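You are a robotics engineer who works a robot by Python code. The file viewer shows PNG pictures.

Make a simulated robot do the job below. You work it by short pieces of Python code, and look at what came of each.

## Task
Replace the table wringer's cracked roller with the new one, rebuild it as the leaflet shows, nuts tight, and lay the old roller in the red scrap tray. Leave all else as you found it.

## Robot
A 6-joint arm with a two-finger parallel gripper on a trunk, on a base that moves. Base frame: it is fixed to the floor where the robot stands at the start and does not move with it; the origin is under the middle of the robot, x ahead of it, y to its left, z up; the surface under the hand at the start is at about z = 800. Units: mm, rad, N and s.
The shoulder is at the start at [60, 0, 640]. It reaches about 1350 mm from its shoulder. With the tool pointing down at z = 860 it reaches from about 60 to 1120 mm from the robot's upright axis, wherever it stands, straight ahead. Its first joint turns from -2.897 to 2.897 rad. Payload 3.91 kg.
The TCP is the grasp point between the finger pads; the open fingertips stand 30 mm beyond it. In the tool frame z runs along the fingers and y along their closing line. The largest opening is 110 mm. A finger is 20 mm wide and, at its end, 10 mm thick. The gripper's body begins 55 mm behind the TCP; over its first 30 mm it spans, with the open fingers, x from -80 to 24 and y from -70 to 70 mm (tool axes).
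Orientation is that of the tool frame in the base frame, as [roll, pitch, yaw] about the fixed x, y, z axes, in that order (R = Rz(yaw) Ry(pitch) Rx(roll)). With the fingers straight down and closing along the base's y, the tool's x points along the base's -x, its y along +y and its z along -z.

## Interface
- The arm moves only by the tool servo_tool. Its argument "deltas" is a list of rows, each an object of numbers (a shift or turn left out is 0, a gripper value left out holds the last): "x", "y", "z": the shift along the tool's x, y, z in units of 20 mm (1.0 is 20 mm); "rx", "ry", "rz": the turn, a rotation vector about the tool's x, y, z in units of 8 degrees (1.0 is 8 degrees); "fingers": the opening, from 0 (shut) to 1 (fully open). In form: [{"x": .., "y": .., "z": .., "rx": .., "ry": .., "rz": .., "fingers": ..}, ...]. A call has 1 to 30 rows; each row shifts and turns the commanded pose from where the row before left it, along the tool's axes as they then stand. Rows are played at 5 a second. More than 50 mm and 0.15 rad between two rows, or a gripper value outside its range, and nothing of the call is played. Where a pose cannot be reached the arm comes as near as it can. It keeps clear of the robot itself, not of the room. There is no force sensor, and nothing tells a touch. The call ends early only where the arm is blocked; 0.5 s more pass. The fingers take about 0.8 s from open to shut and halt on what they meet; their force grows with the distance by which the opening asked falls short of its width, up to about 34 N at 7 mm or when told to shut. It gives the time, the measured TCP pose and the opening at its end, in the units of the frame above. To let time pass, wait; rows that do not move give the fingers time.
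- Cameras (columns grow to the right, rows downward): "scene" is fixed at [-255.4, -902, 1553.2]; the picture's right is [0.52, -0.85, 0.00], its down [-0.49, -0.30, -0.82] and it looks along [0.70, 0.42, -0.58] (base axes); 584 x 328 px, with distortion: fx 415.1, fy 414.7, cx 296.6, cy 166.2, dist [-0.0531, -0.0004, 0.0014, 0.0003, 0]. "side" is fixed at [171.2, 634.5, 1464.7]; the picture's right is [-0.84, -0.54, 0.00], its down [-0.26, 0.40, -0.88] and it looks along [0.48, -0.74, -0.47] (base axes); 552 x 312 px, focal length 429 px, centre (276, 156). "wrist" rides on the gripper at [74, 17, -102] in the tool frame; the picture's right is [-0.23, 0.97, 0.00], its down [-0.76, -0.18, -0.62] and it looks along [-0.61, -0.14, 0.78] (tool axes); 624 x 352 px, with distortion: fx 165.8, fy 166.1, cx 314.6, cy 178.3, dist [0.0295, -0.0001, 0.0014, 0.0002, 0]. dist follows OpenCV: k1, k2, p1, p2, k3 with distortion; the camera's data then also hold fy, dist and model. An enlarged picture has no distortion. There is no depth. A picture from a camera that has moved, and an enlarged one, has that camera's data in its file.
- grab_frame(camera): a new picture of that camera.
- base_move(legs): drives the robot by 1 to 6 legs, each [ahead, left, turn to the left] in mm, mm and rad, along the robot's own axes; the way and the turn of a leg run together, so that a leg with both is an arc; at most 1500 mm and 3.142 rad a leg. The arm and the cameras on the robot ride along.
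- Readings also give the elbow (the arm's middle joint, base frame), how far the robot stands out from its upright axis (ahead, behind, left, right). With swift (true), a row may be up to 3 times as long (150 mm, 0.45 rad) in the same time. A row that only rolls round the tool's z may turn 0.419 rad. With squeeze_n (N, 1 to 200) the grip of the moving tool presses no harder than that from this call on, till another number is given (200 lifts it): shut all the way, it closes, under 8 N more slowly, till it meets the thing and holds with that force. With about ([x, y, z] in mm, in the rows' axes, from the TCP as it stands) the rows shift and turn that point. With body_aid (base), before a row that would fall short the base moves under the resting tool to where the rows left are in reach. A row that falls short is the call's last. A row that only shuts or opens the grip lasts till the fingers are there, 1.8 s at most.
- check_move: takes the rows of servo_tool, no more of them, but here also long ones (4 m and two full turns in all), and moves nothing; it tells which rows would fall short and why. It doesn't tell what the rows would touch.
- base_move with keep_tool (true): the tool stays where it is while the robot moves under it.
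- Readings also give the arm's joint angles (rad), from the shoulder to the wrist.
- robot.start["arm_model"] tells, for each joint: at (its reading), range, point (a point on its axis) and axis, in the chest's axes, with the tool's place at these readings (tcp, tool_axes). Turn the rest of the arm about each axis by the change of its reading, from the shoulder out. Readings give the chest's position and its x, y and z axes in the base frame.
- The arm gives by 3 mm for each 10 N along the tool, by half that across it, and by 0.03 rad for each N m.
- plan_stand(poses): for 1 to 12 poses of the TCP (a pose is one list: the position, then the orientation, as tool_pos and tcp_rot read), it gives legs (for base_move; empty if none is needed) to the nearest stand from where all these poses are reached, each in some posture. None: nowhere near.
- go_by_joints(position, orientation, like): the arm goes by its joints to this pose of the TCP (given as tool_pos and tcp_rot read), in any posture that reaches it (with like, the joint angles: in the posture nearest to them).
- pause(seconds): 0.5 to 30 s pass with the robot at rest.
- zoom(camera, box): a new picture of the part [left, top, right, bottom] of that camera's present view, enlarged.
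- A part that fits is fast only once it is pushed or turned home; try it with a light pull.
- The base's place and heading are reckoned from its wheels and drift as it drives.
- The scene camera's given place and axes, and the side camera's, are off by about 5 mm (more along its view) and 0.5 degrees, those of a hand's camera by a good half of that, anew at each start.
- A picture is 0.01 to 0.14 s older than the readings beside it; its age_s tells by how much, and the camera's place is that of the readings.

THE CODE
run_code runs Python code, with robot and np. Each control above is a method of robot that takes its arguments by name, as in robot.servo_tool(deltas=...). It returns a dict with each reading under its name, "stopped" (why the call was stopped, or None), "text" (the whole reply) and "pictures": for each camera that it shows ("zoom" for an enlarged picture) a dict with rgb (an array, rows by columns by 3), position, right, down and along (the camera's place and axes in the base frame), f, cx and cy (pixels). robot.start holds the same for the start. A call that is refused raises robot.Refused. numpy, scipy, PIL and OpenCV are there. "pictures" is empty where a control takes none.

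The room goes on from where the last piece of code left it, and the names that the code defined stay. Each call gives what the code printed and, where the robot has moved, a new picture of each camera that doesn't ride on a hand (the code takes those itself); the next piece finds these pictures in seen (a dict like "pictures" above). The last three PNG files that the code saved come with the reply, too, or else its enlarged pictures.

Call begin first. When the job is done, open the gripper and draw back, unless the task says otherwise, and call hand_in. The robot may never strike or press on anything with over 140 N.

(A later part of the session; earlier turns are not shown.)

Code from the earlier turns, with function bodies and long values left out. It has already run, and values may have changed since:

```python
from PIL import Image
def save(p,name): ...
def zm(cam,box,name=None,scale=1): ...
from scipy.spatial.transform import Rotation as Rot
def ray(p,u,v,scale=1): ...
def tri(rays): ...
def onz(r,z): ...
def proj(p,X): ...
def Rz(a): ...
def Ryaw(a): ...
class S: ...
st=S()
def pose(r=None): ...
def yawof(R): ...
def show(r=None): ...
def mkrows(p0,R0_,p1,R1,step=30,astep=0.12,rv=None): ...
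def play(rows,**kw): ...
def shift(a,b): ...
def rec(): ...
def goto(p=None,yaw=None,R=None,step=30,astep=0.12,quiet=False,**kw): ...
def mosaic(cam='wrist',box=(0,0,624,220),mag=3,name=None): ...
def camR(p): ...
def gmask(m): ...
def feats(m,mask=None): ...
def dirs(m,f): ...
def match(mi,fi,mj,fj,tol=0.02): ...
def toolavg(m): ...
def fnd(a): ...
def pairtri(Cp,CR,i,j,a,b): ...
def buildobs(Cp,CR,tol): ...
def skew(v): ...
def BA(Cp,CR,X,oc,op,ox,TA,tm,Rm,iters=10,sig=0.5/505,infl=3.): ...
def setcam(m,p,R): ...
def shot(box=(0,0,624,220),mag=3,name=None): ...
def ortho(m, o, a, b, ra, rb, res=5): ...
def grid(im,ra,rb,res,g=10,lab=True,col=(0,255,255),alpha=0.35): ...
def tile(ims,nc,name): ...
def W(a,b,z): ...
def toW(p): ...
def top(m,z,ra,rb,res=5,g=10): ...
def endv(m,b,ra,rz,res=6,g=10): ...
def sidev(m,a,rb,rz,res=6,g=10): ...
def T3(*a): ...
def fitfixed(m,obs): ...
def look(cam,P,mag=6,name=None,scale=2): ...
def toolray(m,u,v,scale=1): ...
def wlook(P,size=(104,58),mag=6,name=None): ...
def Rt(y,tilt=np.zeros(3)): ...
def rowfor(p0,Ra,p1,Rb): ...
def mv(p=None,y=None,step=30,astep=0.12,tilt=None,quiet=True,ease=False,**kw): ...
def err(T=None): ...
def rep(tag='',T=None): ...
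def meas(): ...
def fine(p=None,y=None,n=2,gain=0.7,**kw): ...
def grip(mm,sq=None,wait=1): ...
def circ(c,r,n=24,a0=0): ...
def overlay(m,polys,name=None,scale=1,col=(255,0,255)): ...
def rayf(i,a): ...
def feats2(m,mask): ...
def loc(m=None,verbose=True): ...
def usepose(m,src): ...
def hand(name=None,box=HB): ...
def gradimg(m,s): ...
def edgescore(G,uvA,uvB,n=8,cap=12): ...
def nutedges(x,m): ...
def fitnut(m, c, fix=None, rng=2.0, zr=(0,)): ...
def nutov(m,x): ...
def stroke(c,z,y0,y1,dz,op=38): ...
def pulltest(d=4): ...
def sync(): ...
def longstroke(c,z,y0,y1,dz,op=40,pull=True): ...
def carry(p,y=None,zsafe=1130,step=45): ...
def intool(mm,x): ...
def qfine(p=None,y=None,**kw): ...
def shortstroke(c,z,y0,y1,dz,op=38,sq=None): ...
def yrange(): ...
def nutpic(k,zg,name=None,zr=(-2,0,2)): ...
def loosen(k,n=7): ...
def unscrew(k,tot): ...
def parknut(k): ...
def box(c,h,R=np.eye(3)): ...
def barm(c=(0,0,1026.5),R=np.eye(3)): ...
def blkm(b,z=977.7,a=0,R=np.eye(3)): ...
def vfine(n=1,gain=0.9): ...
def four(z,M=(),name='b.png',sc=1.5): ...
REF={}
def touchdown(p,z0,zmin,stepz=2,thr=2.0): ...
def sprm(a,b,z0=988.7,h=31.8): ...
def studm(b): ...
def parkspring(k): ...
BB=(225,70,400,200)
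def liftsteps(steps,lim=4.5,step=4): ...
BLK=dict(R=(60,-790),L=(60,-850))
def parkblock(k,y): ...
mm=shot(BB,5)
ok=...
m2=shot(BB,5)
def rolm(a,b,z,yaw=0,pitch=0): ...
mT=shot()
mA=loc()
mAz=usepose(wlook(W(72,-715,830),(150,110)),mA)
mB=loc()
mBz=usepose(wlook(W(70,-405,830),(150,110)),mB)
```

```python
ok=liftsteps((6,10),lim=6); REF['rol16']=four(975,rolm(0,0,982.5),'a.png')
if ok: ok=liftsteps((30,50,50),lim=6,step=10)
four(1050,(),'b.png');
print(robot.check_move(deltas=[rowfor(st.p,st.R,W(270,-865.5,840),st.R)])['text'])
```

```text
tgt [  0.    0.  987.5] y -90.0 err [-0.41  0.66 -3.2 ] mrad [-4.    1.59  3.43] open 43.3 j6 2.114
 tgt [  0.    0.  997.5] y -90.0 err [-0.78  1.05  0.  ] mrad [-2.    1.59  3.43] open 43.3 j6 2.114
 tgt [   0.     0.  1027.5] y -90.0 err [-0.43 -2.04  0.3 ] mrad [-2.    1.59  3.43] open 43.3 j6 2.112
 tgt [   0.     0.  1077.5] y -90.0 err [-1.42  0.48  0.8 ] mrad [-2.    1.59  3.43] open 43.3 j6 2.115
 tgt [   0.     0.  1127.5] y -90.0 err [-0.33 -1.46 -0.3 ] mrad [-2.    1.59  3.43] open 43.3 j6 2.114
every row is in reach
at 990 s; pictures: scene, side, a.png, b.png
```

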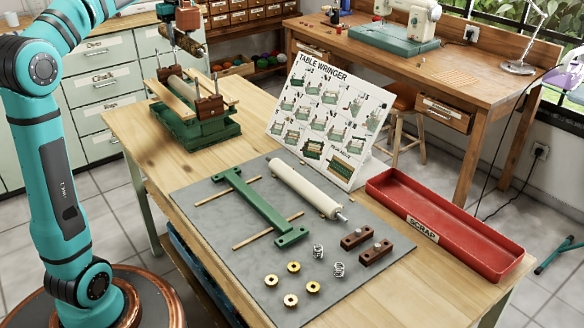

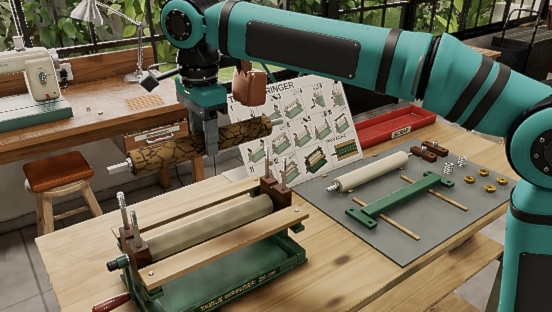

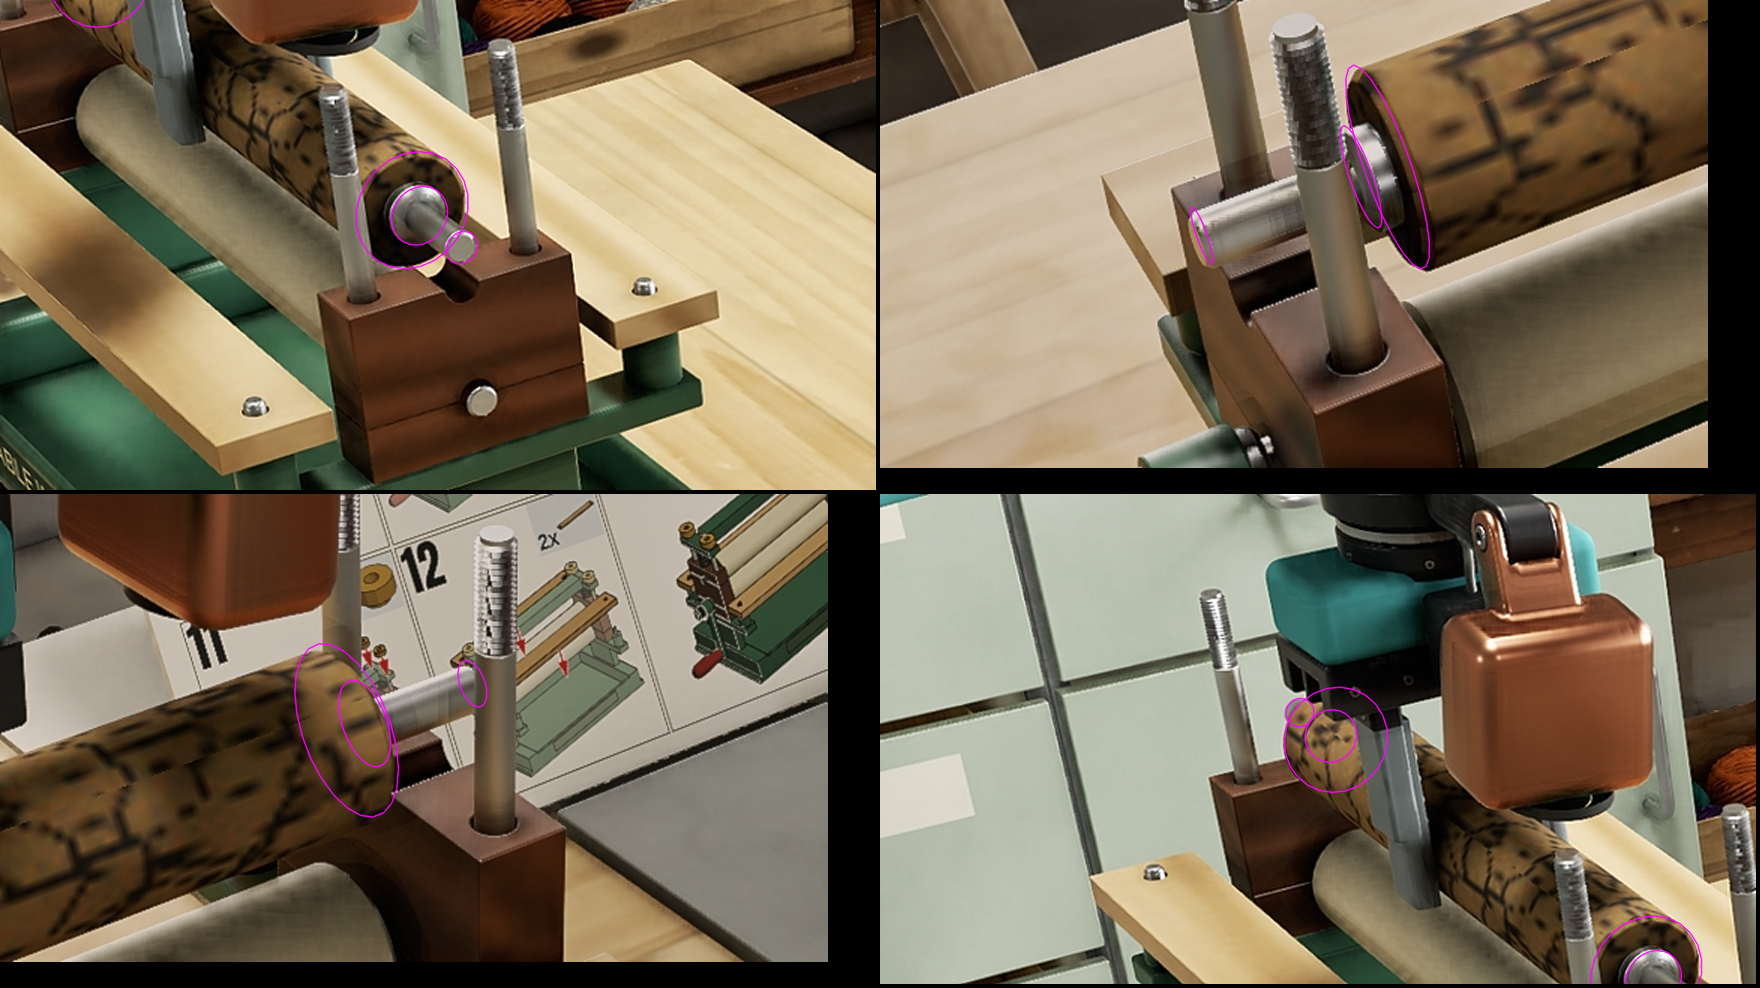

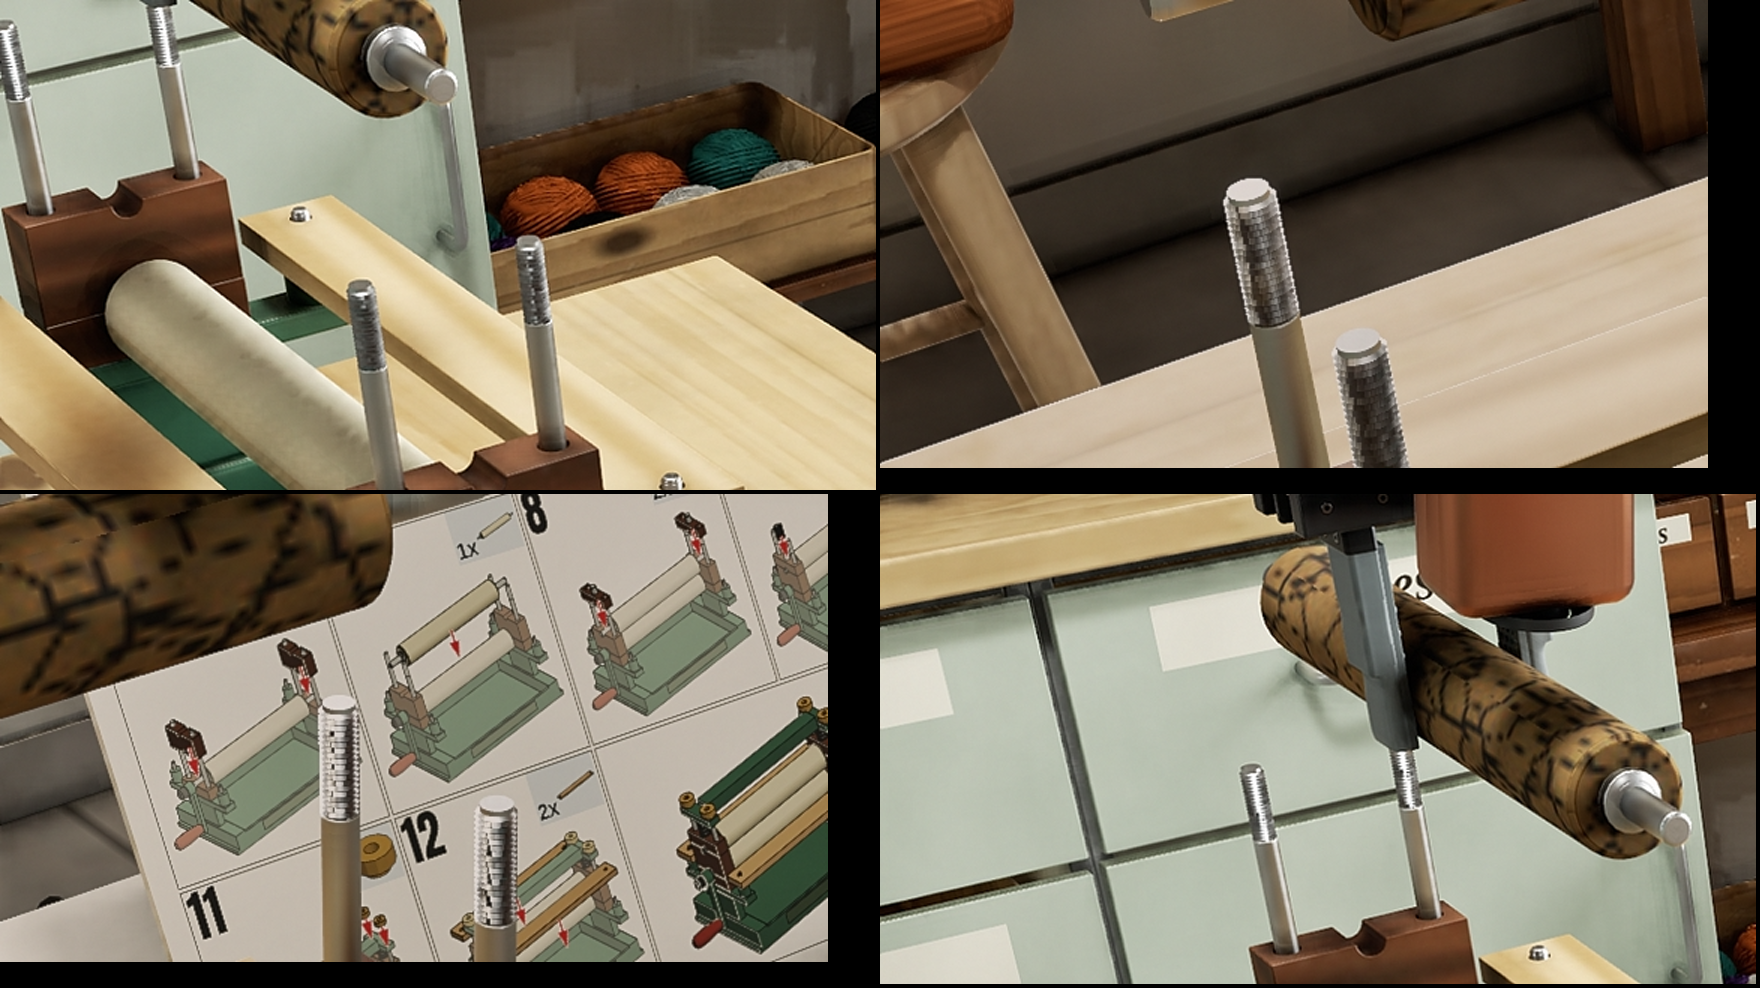

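```python
TR=(270,-866)
mv((60,-866,1128),ease=True,step=35); mv((*TR,1000),ease=True,step=35); mv((*TR,890),ease=True,step=25); fine(n=1)
m=shot(name='a.png'); look('scene',W(*TR,840),2.5,'b.png'); look('side',W(*TR,840),4,'c.png');
```

```text
fine tgt [ 270. -866.  890.] y -90.0 err [2.23 1.1  0.27] mrad [4.03 2.14 4.55] open 43.3 j6 0.97
at 1006 s; pictures: scene, side, a.png, b.png, c.png
```

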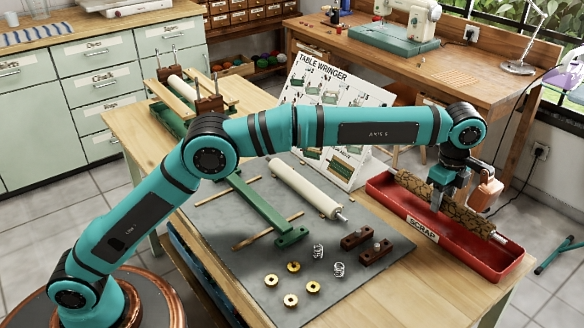

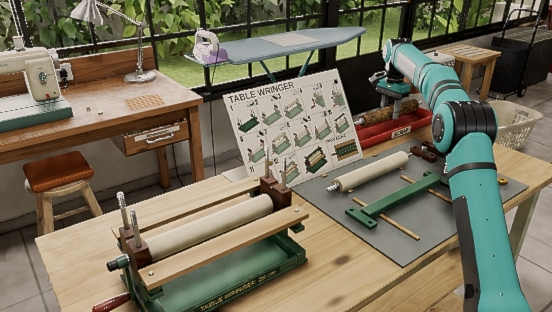

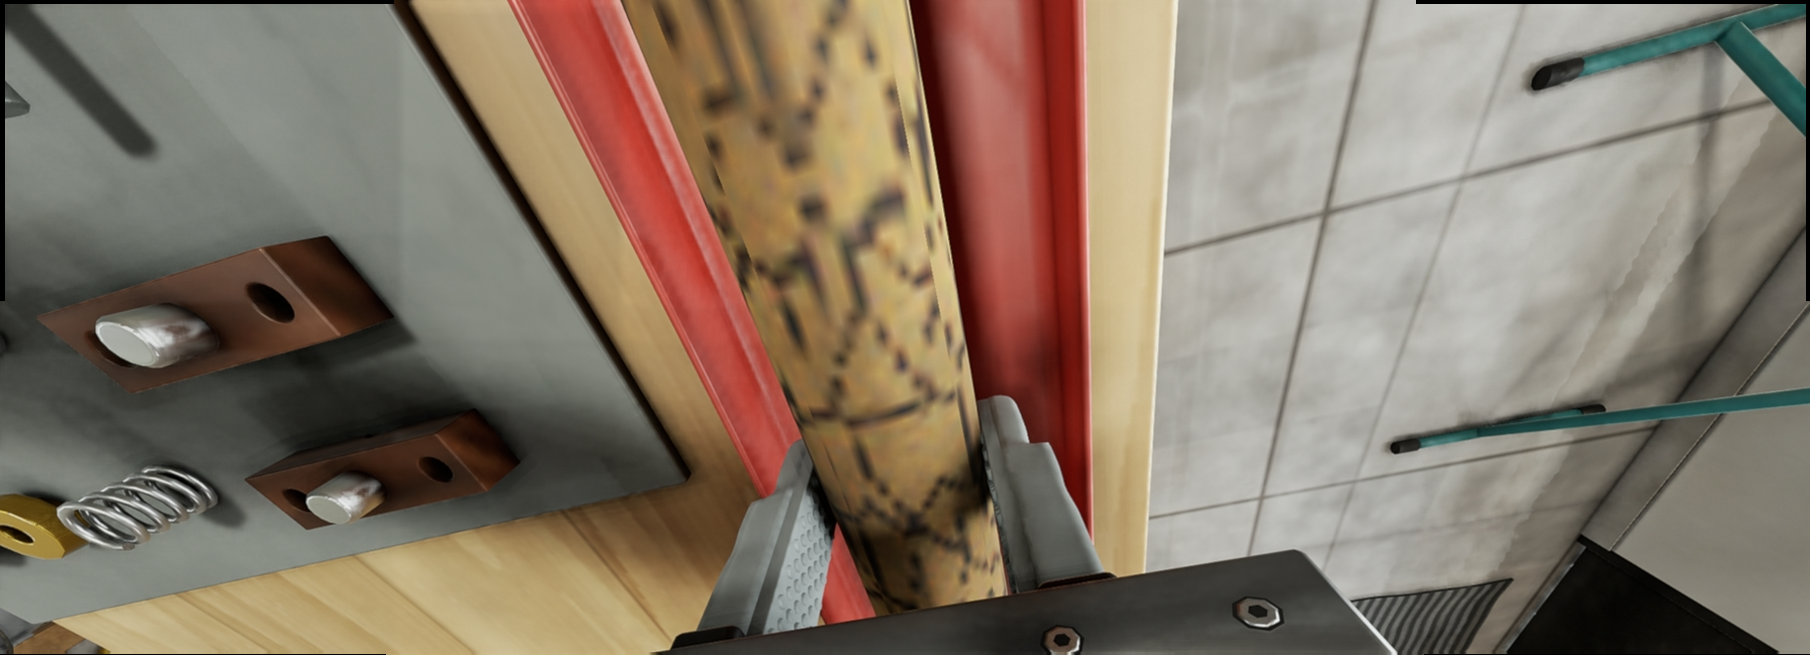

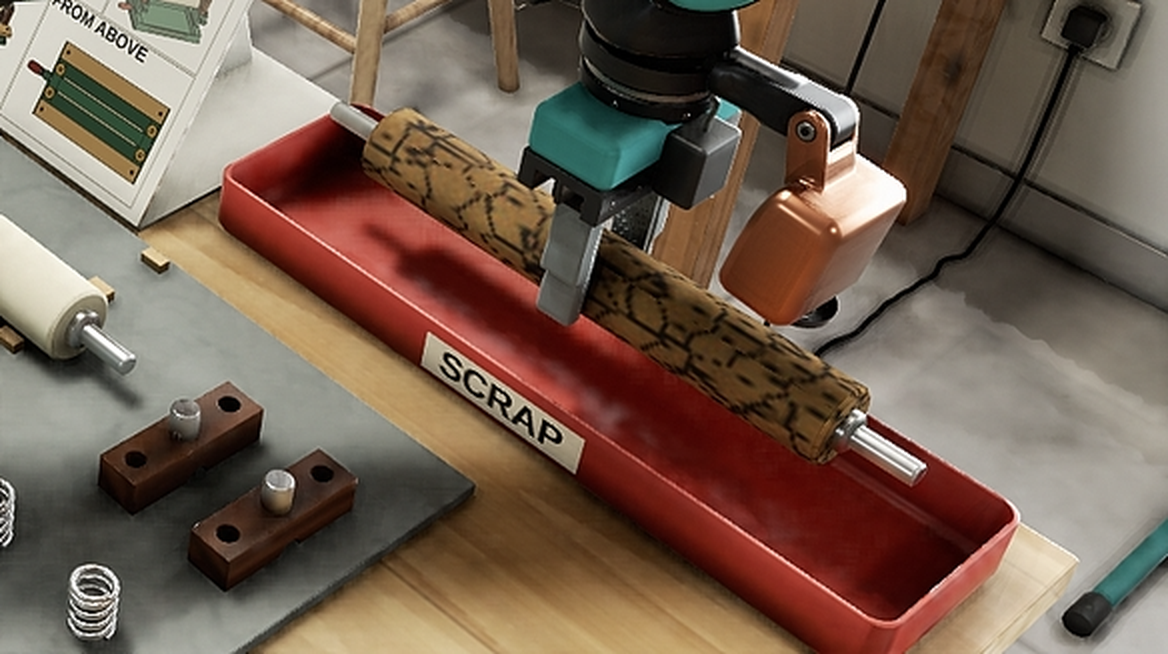

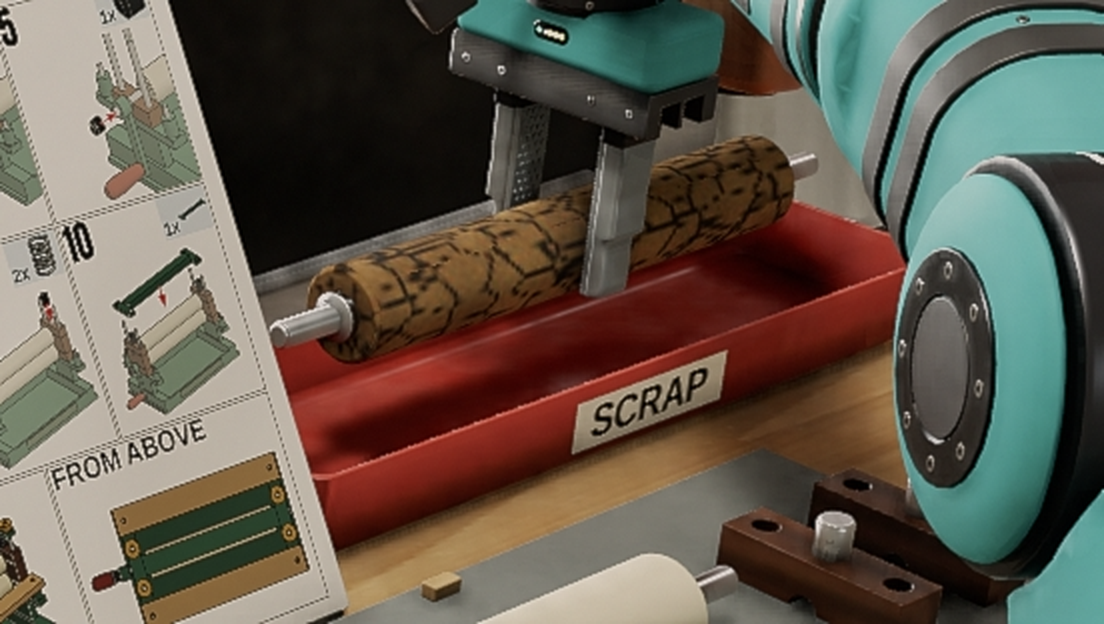

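```python
fine((*TR,856),n=1,step=10)
z=touchdown(TR,848,832,2,2.0); print('contact',z)
mv((*TR,z-0.7),step=3); rep()
grip(48); grip(58); sync(); mv((*TR,960),step=15,ease=True)
look('scene',W(*TR,840),2.5,'b.png'); shot(name='a.png');
```

```text
fine tgt [ 270. -866.  856.] y -90.0 err [ 0.71 -0.11  0.09] mrad [-0.34 -2.34 -3.29] open 43.3 j6 0.977
  z 846.0 lag 0.4
  z 844.0 lag 0.3
  z 842.0 lag -1.0
  z 840.0 lag 0.5
  z 838.0 lag 2.5
contact 840.9929529158051
 tgt [ 270.   -866.    840.29] y -90.0 err [0.44 1.1  1.41] mrad [-2.   -0.59 -2.57] open 43.3 j6 0.979
at 1017 s; pictures: scene, side, b.png, a.png
```

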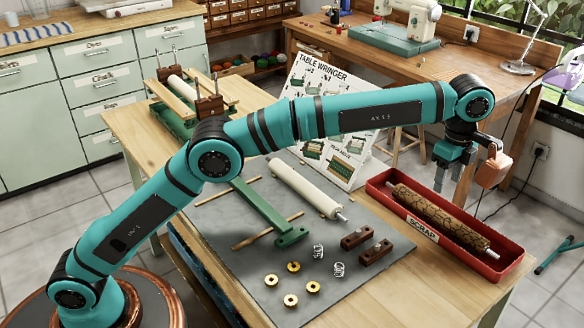

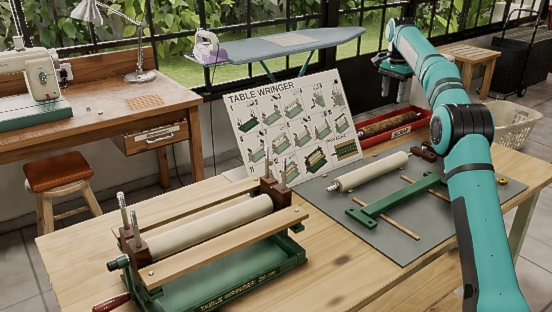

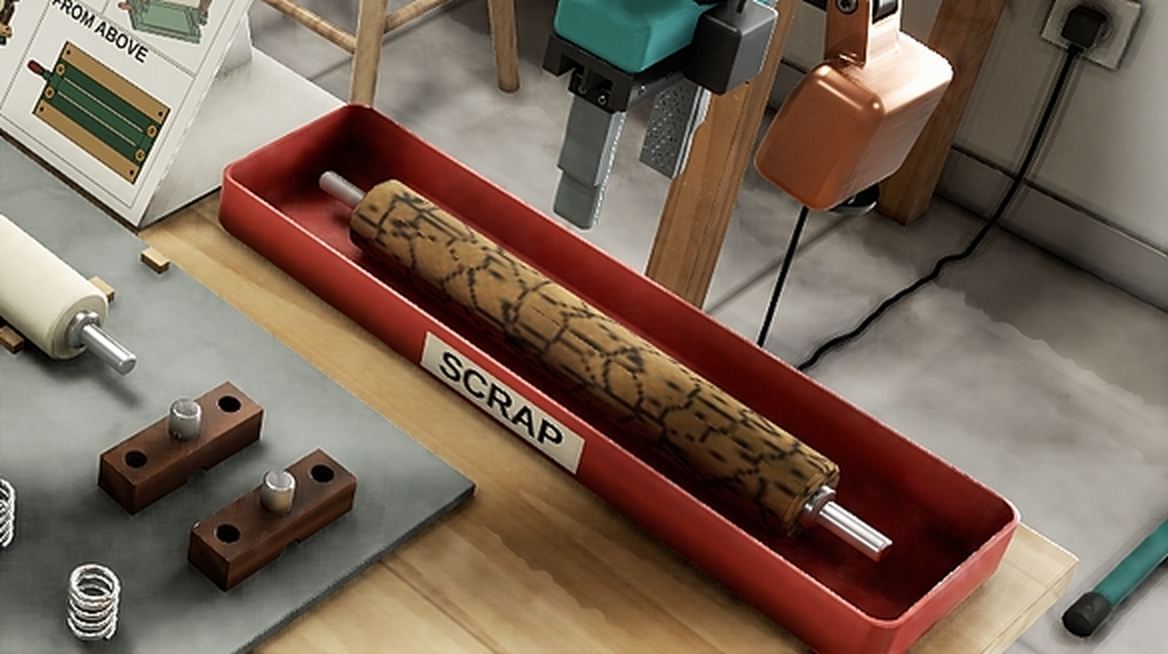

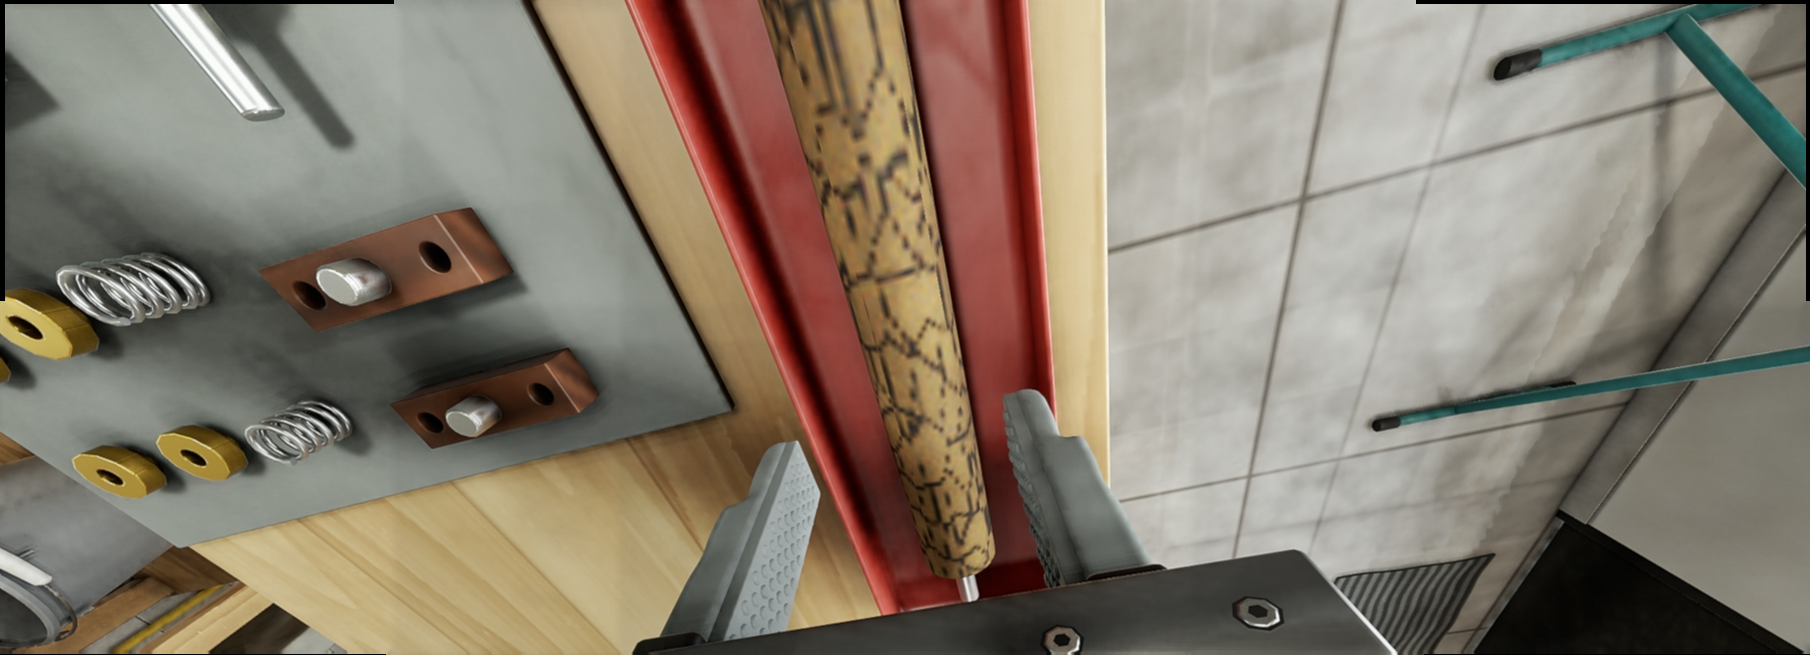

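```python
NRp=(67.85,-561.4)
mv((68,-866,980),ease=True,step=40); mv((*NRp,960),-89.4,ease=True,step=40); mv((*NRp,880),ease=True); fine(n=2)
fine((*NRp,845),n=1,step=10); ml=vfine()
print(grip(0,wait=2)); ml=loc(); rep('vis',ml['T']); NRT=ml['T']
overlay(ml,rolm(*NRp,830,0.61),'a.png')
ok=liftsteps((8,20),lim=6,step=6)
look('side',W(*NRp,850),3,'b.png');
```

```text
fine tgt [  67.85 -561.4   880.  ] y -89.4 err [ 0.22  0.43 -0.39] mrad [ 0.76 -1.73  2.13] open 58.1 j6 1.178
fine tgt [  67.85 -561.4   845.  ] y -89.4 err [-1.16  0.38 -1.61] mrad [ 1.56 -0.11 -6.97] open 58.1 j6 1.187
vis tgt [  67.85 -561.4   845.  ] y -89.4 err [-0.65  0.38 -1.22] mrad [ 1.55 -0.32 -6.92] open 58.1 j6 1.187
loc n 8 inl 3 med 2.32 corr [-0.13  0.14 -0.3 ] [ 0.11  0.14 -0.04] sd [0.26 0.31 0.32]
vis tgt [  67.85 -561.4   845.  ] y -89.4 err [ 0.9  -0.47  0.61] mrad [1.41 1.05 1.57] open 58.1 j6 1.178
43.6
loc n 8 inl 3 med 2.31 corr [-0.05 -0.08 -0.34] [0.03 0.16 0.03] sd [0.23 0.3  0.29]
vis tgt [  67.85 -561.4   845.  ] y -89.4 err [ 0.32 -0.42  0.53] mrad [0.49 4.01 0.06] open 43.6 j6 1.18
 tgt [  67.85 -561.4   853.  ] y -89.4 err [ 1.9  -0.25 -0.5 ] mrad [-3.99 -0.64  2.96] open 43.5 j6 1.182
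 tgt [  67.85 -561.4   873.  ] y -89.4 err [ 2.36 -0.61  0.2 ] mrad [-3.99 -0.64  2.96] open 43.5 j6 1.182
at 1032 s; pictures: scene, side, a.png, b.png
```

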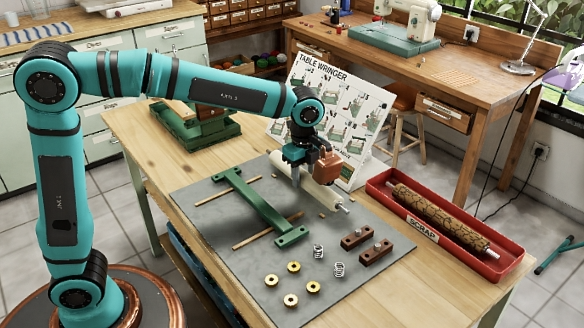

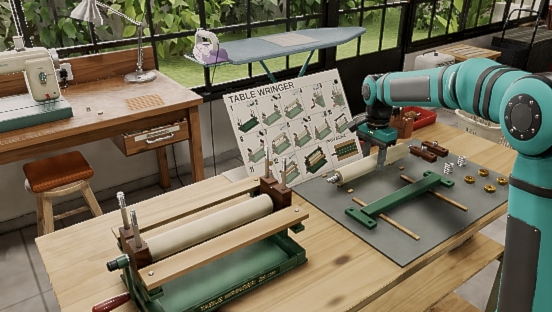

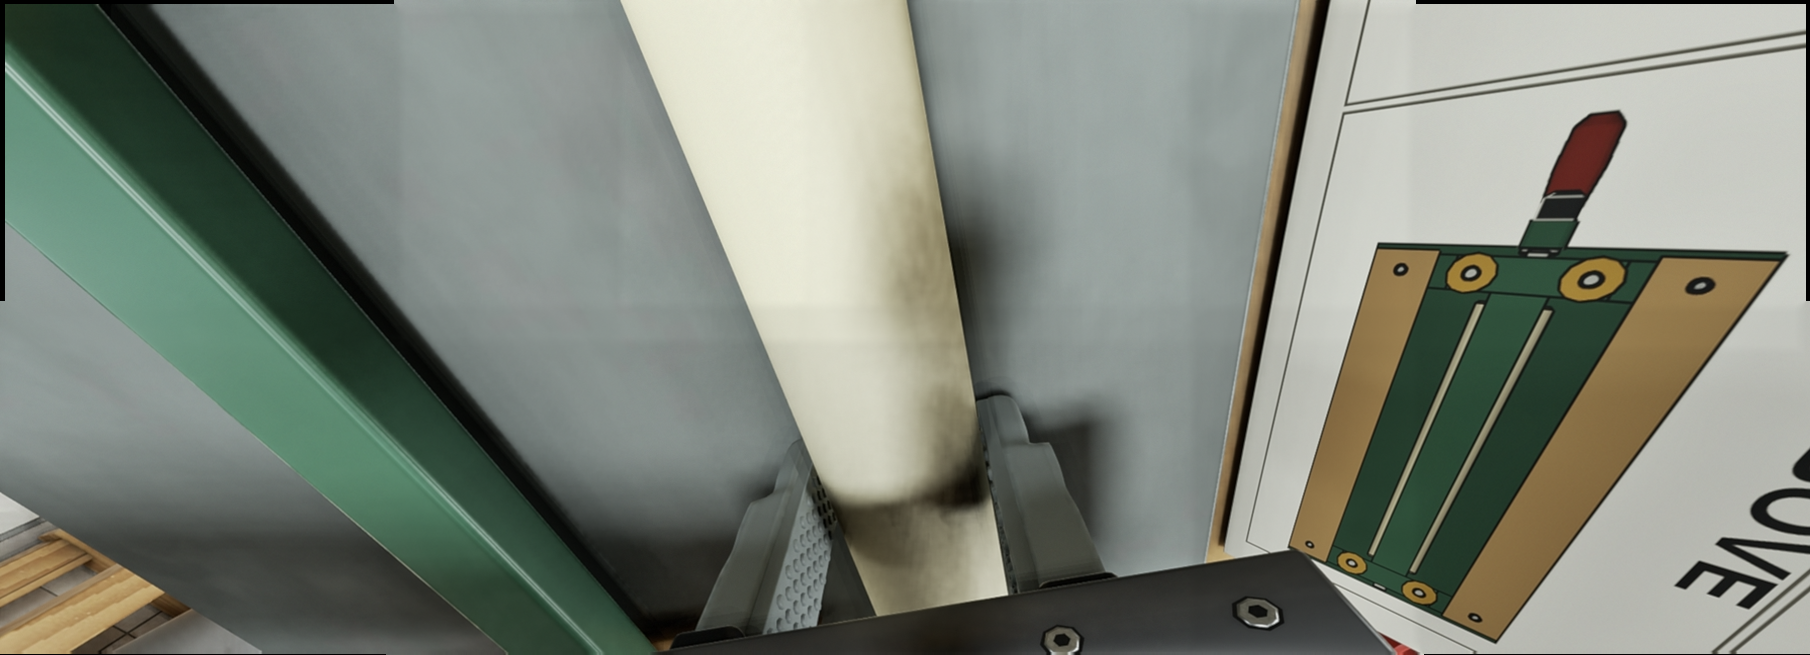

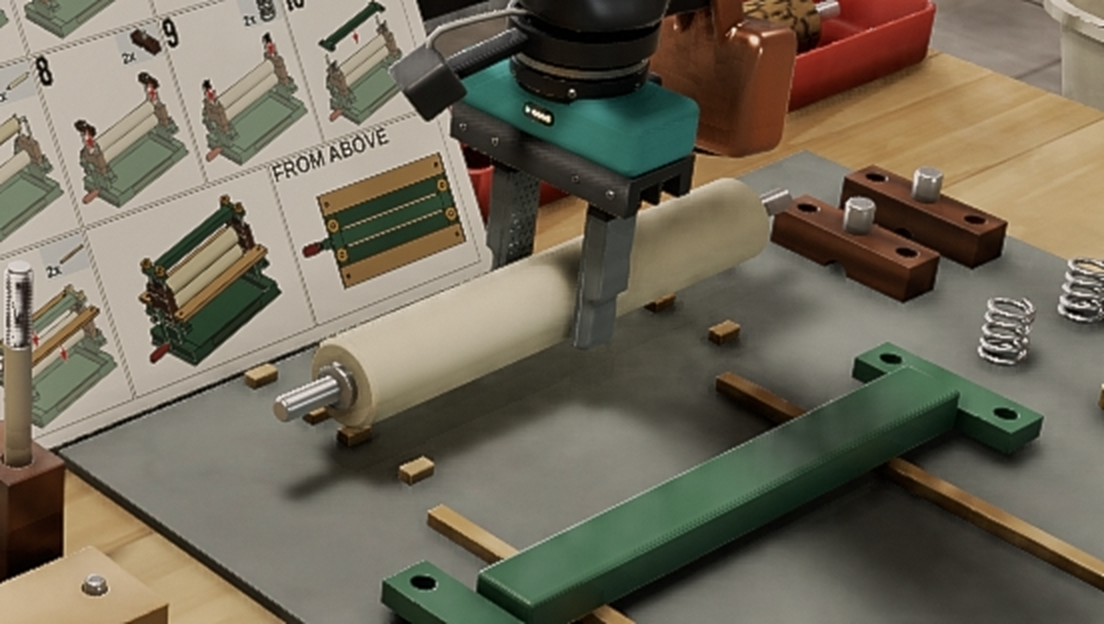

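```python
carry((0,0,1130),-90,zsafe=1130,step=35); fine(n=1)
mv((0,0,1090),step=15,ease=True); fine(n=1); four(1060,rolm(0,0,1074.5),'a.png')
```

```text
fine tgt [   0.    0. 1130.] y -90.0 err [-1.66 -0.56  1.21] mrad [-4.75 -2.33  0.84] open 43.5 j6 2.117
fine tgt [   0.    0. 1090.] y -90.0 err [-0.6   0.12 -0.48] mrad [0.25 3.   0.62] open 43.5 j6 2.115
at 1045 s; pictures: scene, side, a.png
```

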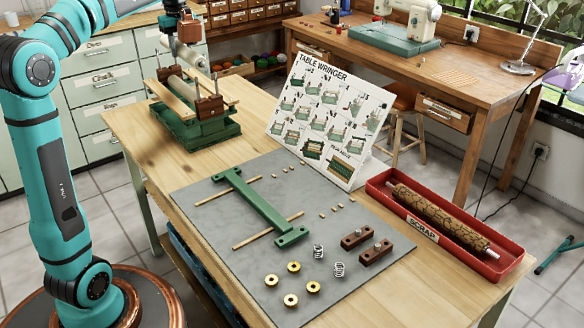

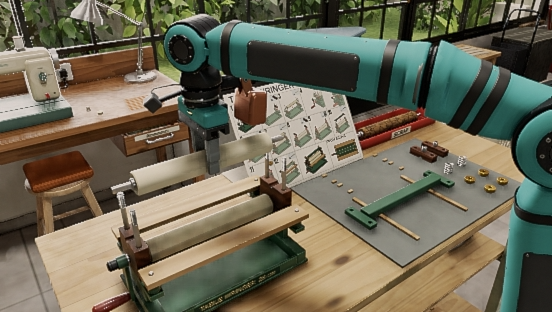

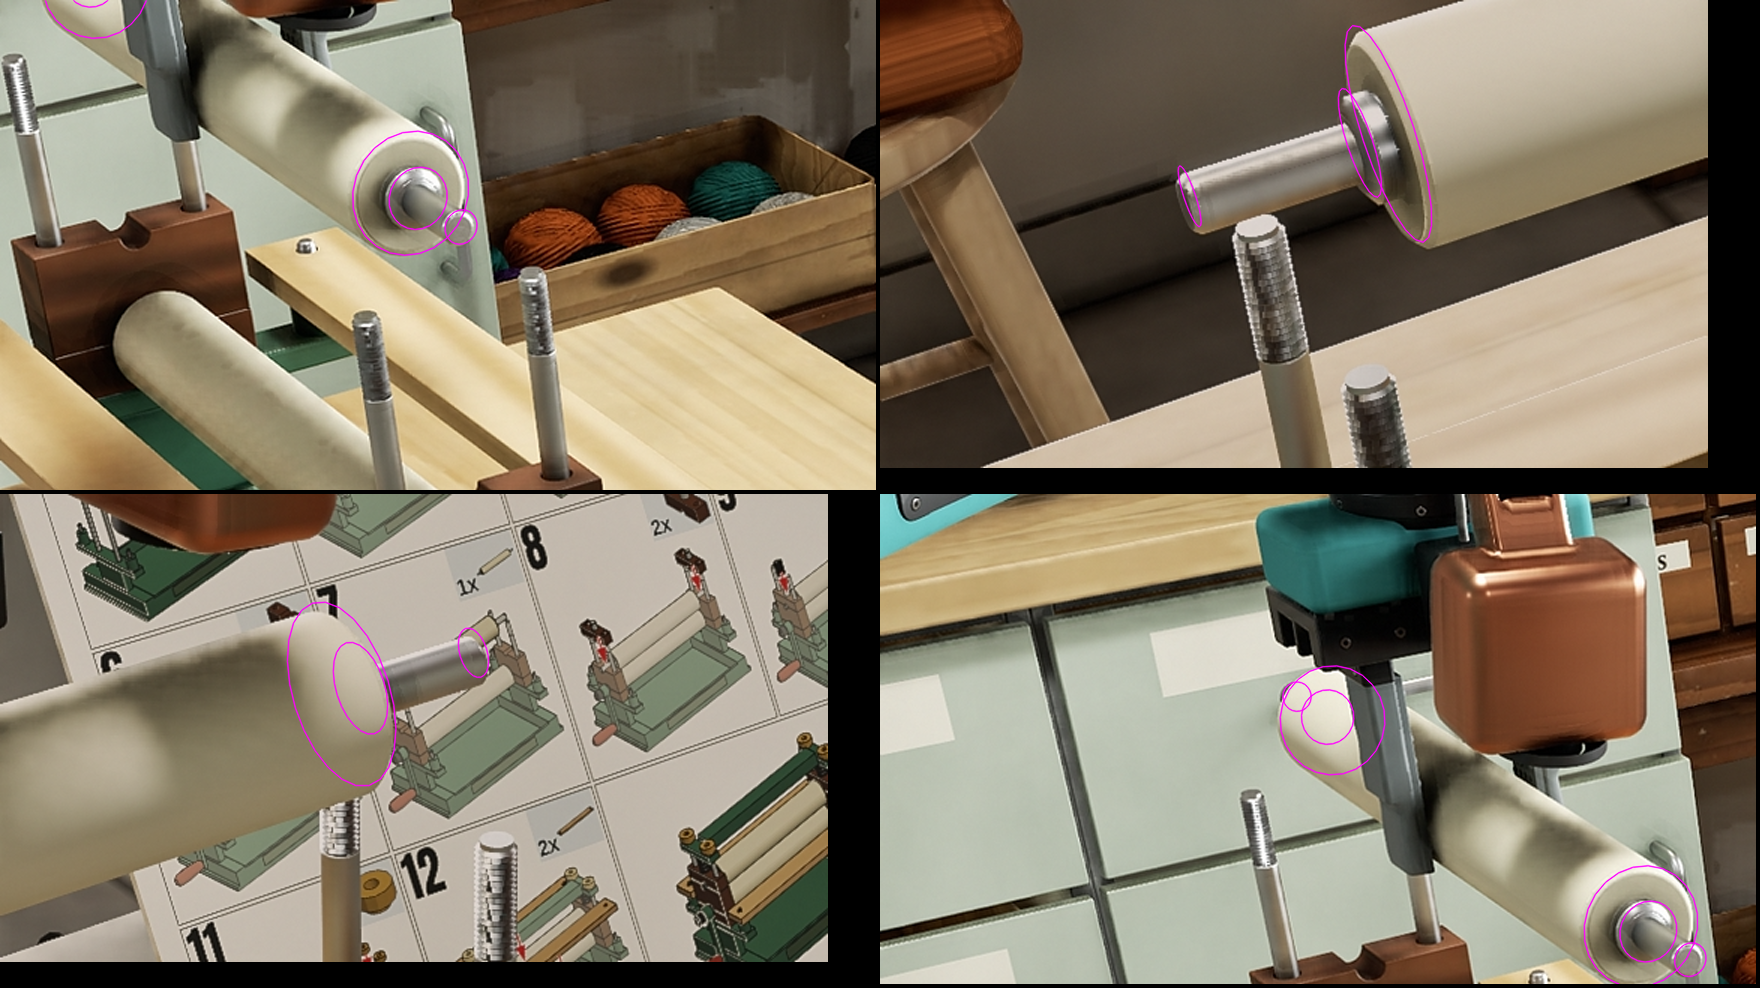

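```python
mv((0,0,1012),step=12,ease=True); rep(); fine((0,0,998),n=1,step=5); ml=loc(); rep('vis',ml['T'])
cur=four(975,rolm(0,0,982.5),'a.png')
tile([np.ascontiguousarray(REF['rol16'][i]['rgb']) for i in (0,1)]+[cur[i]['rgb'] for i in (0,1)],2,'b.png')
```

```text
tgt [   0.    0. 1012.] y -90.0 err [ 0.6  -1.63  0.9 ] mrad [-0.    3.59  2.43] open 43.5 j6 2.114
fine tgt [  0.   0. 998.] y -90.0 err [ 0.5   0.13 -0.03] mrad [0.45 4.51 2.  ] open 43.5 j6 2.114
loc n 46 inl 33 med 0.50 corr [ 0.06 -0.02 -0.25] [ 0.87  0.16 -0.82] sd [0.28 0.34 0.34]
vis tgt [  0.   0. 998.] y -90.0 err [ 0.56  0.11 -0.28] mrad [1.31 4.67 1.19] open 43.5 j6 2.114
at 1049 s; pictures: scene, side, a.png, b.png
```

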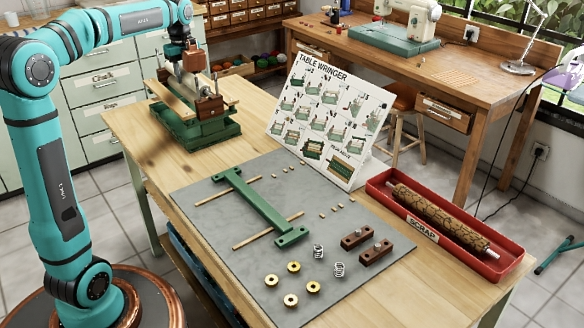

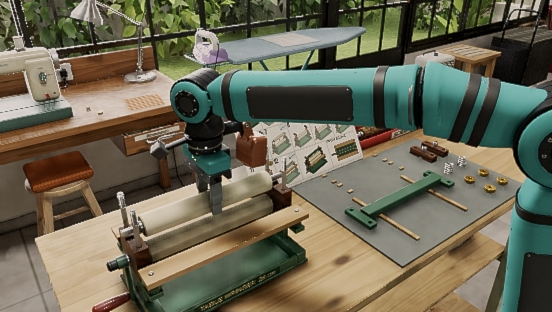

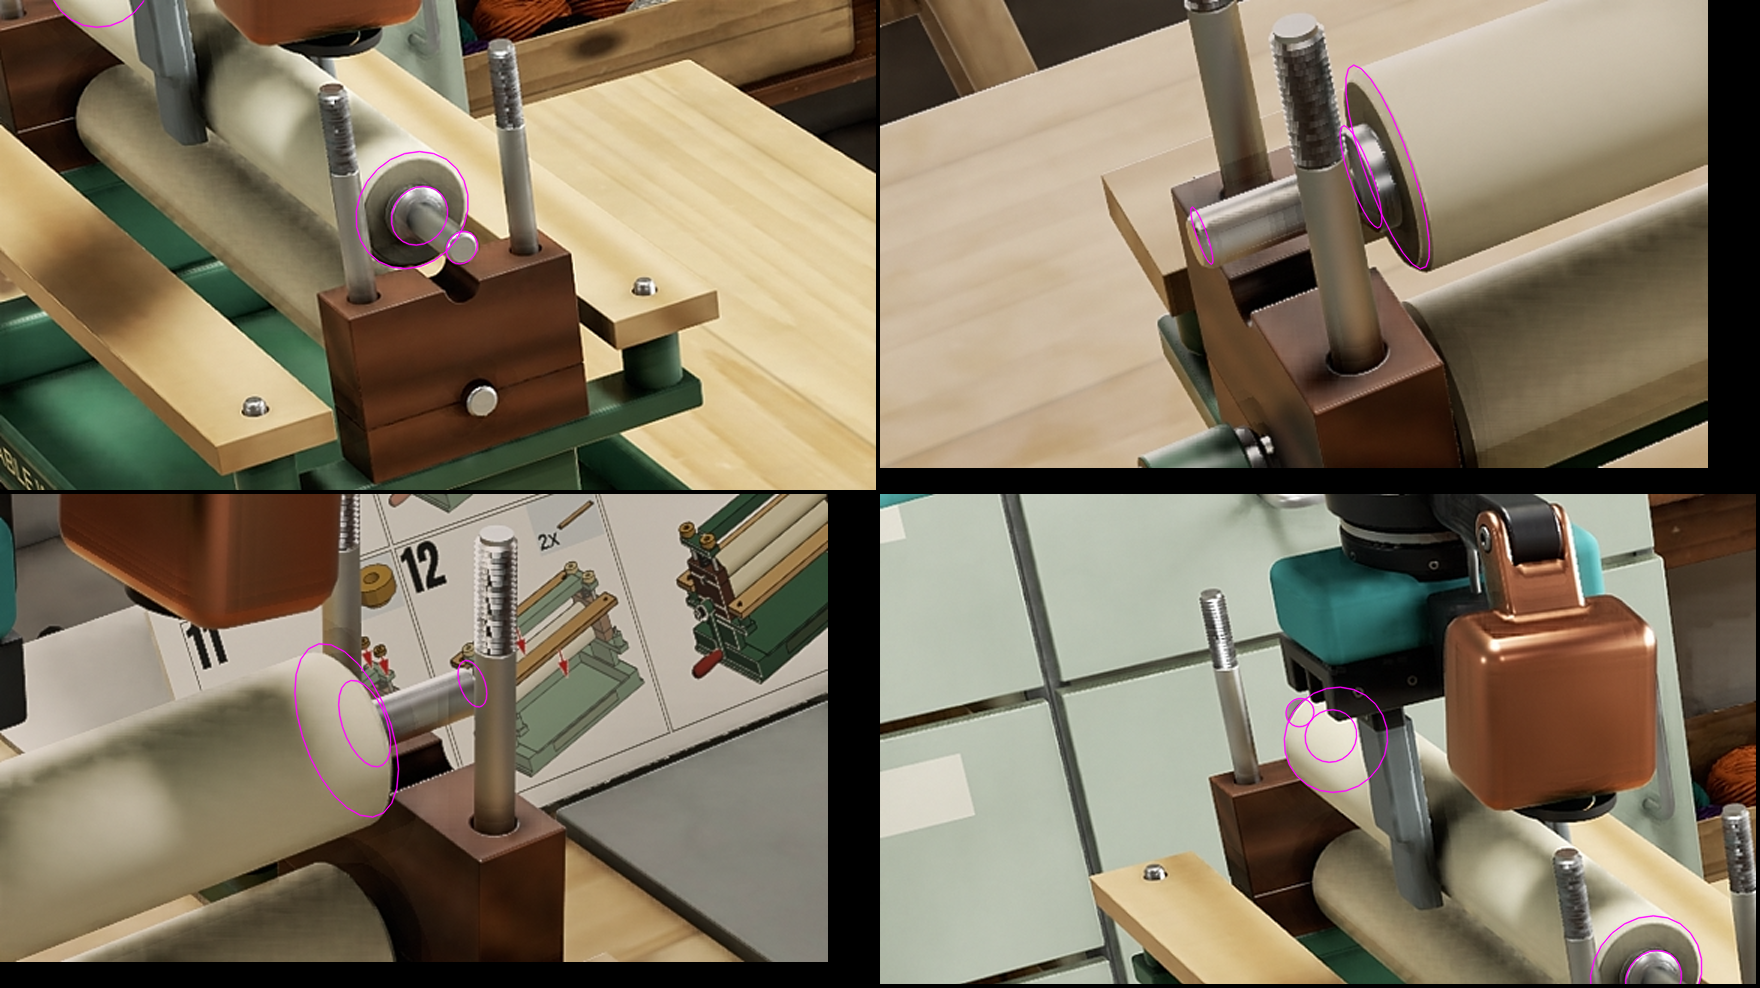

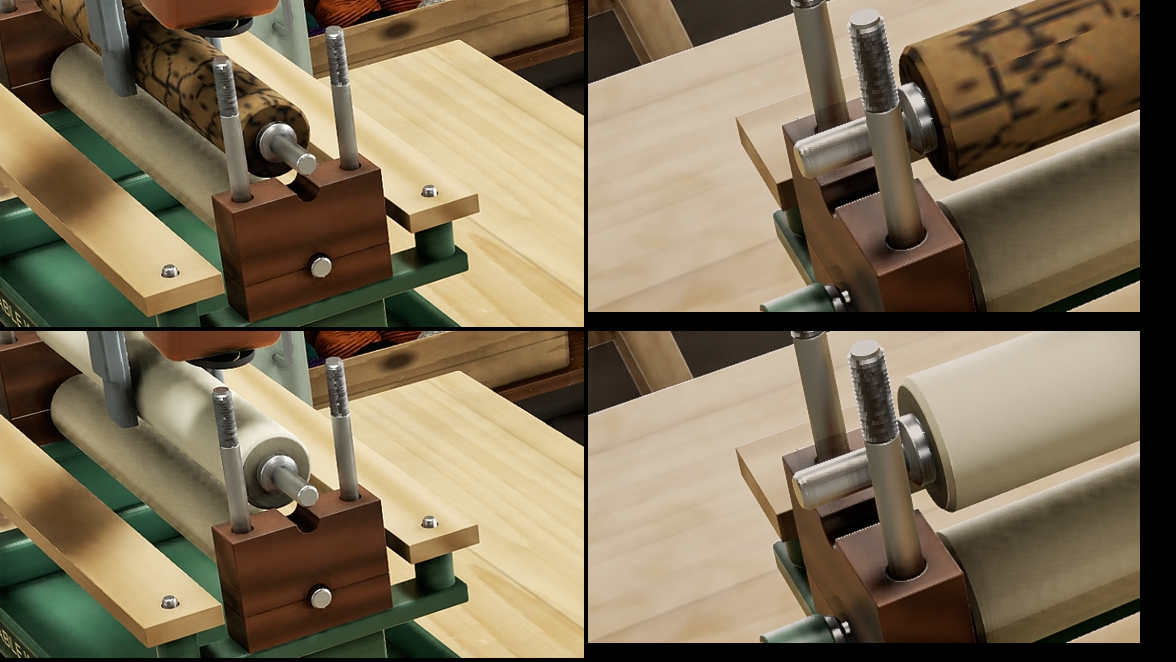

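```python
z=touchdown((-0.2,0),992,976,2,2.0); print('contact',z); rep()
cur=four(975,rolm(0,0,966.5),'a.png')
```

```text
z 990.0 lag 0.1
  z 988.0 lag -0.2
  z 986.0 lag 0.3
  z 984.0 lag 0.1
  z 982.0 lag 0.8
  z 980.0 lag 2.7
contact 982.1600931919119
 tgt [ -0.2  -0.  980. ] y -90.0 err [-0.27  0.53  1.8 ] mrad [-0.    3.59  0.43] open 43.5 j6 2.114
at 1053 s; pictures: scene, side, a.png
```

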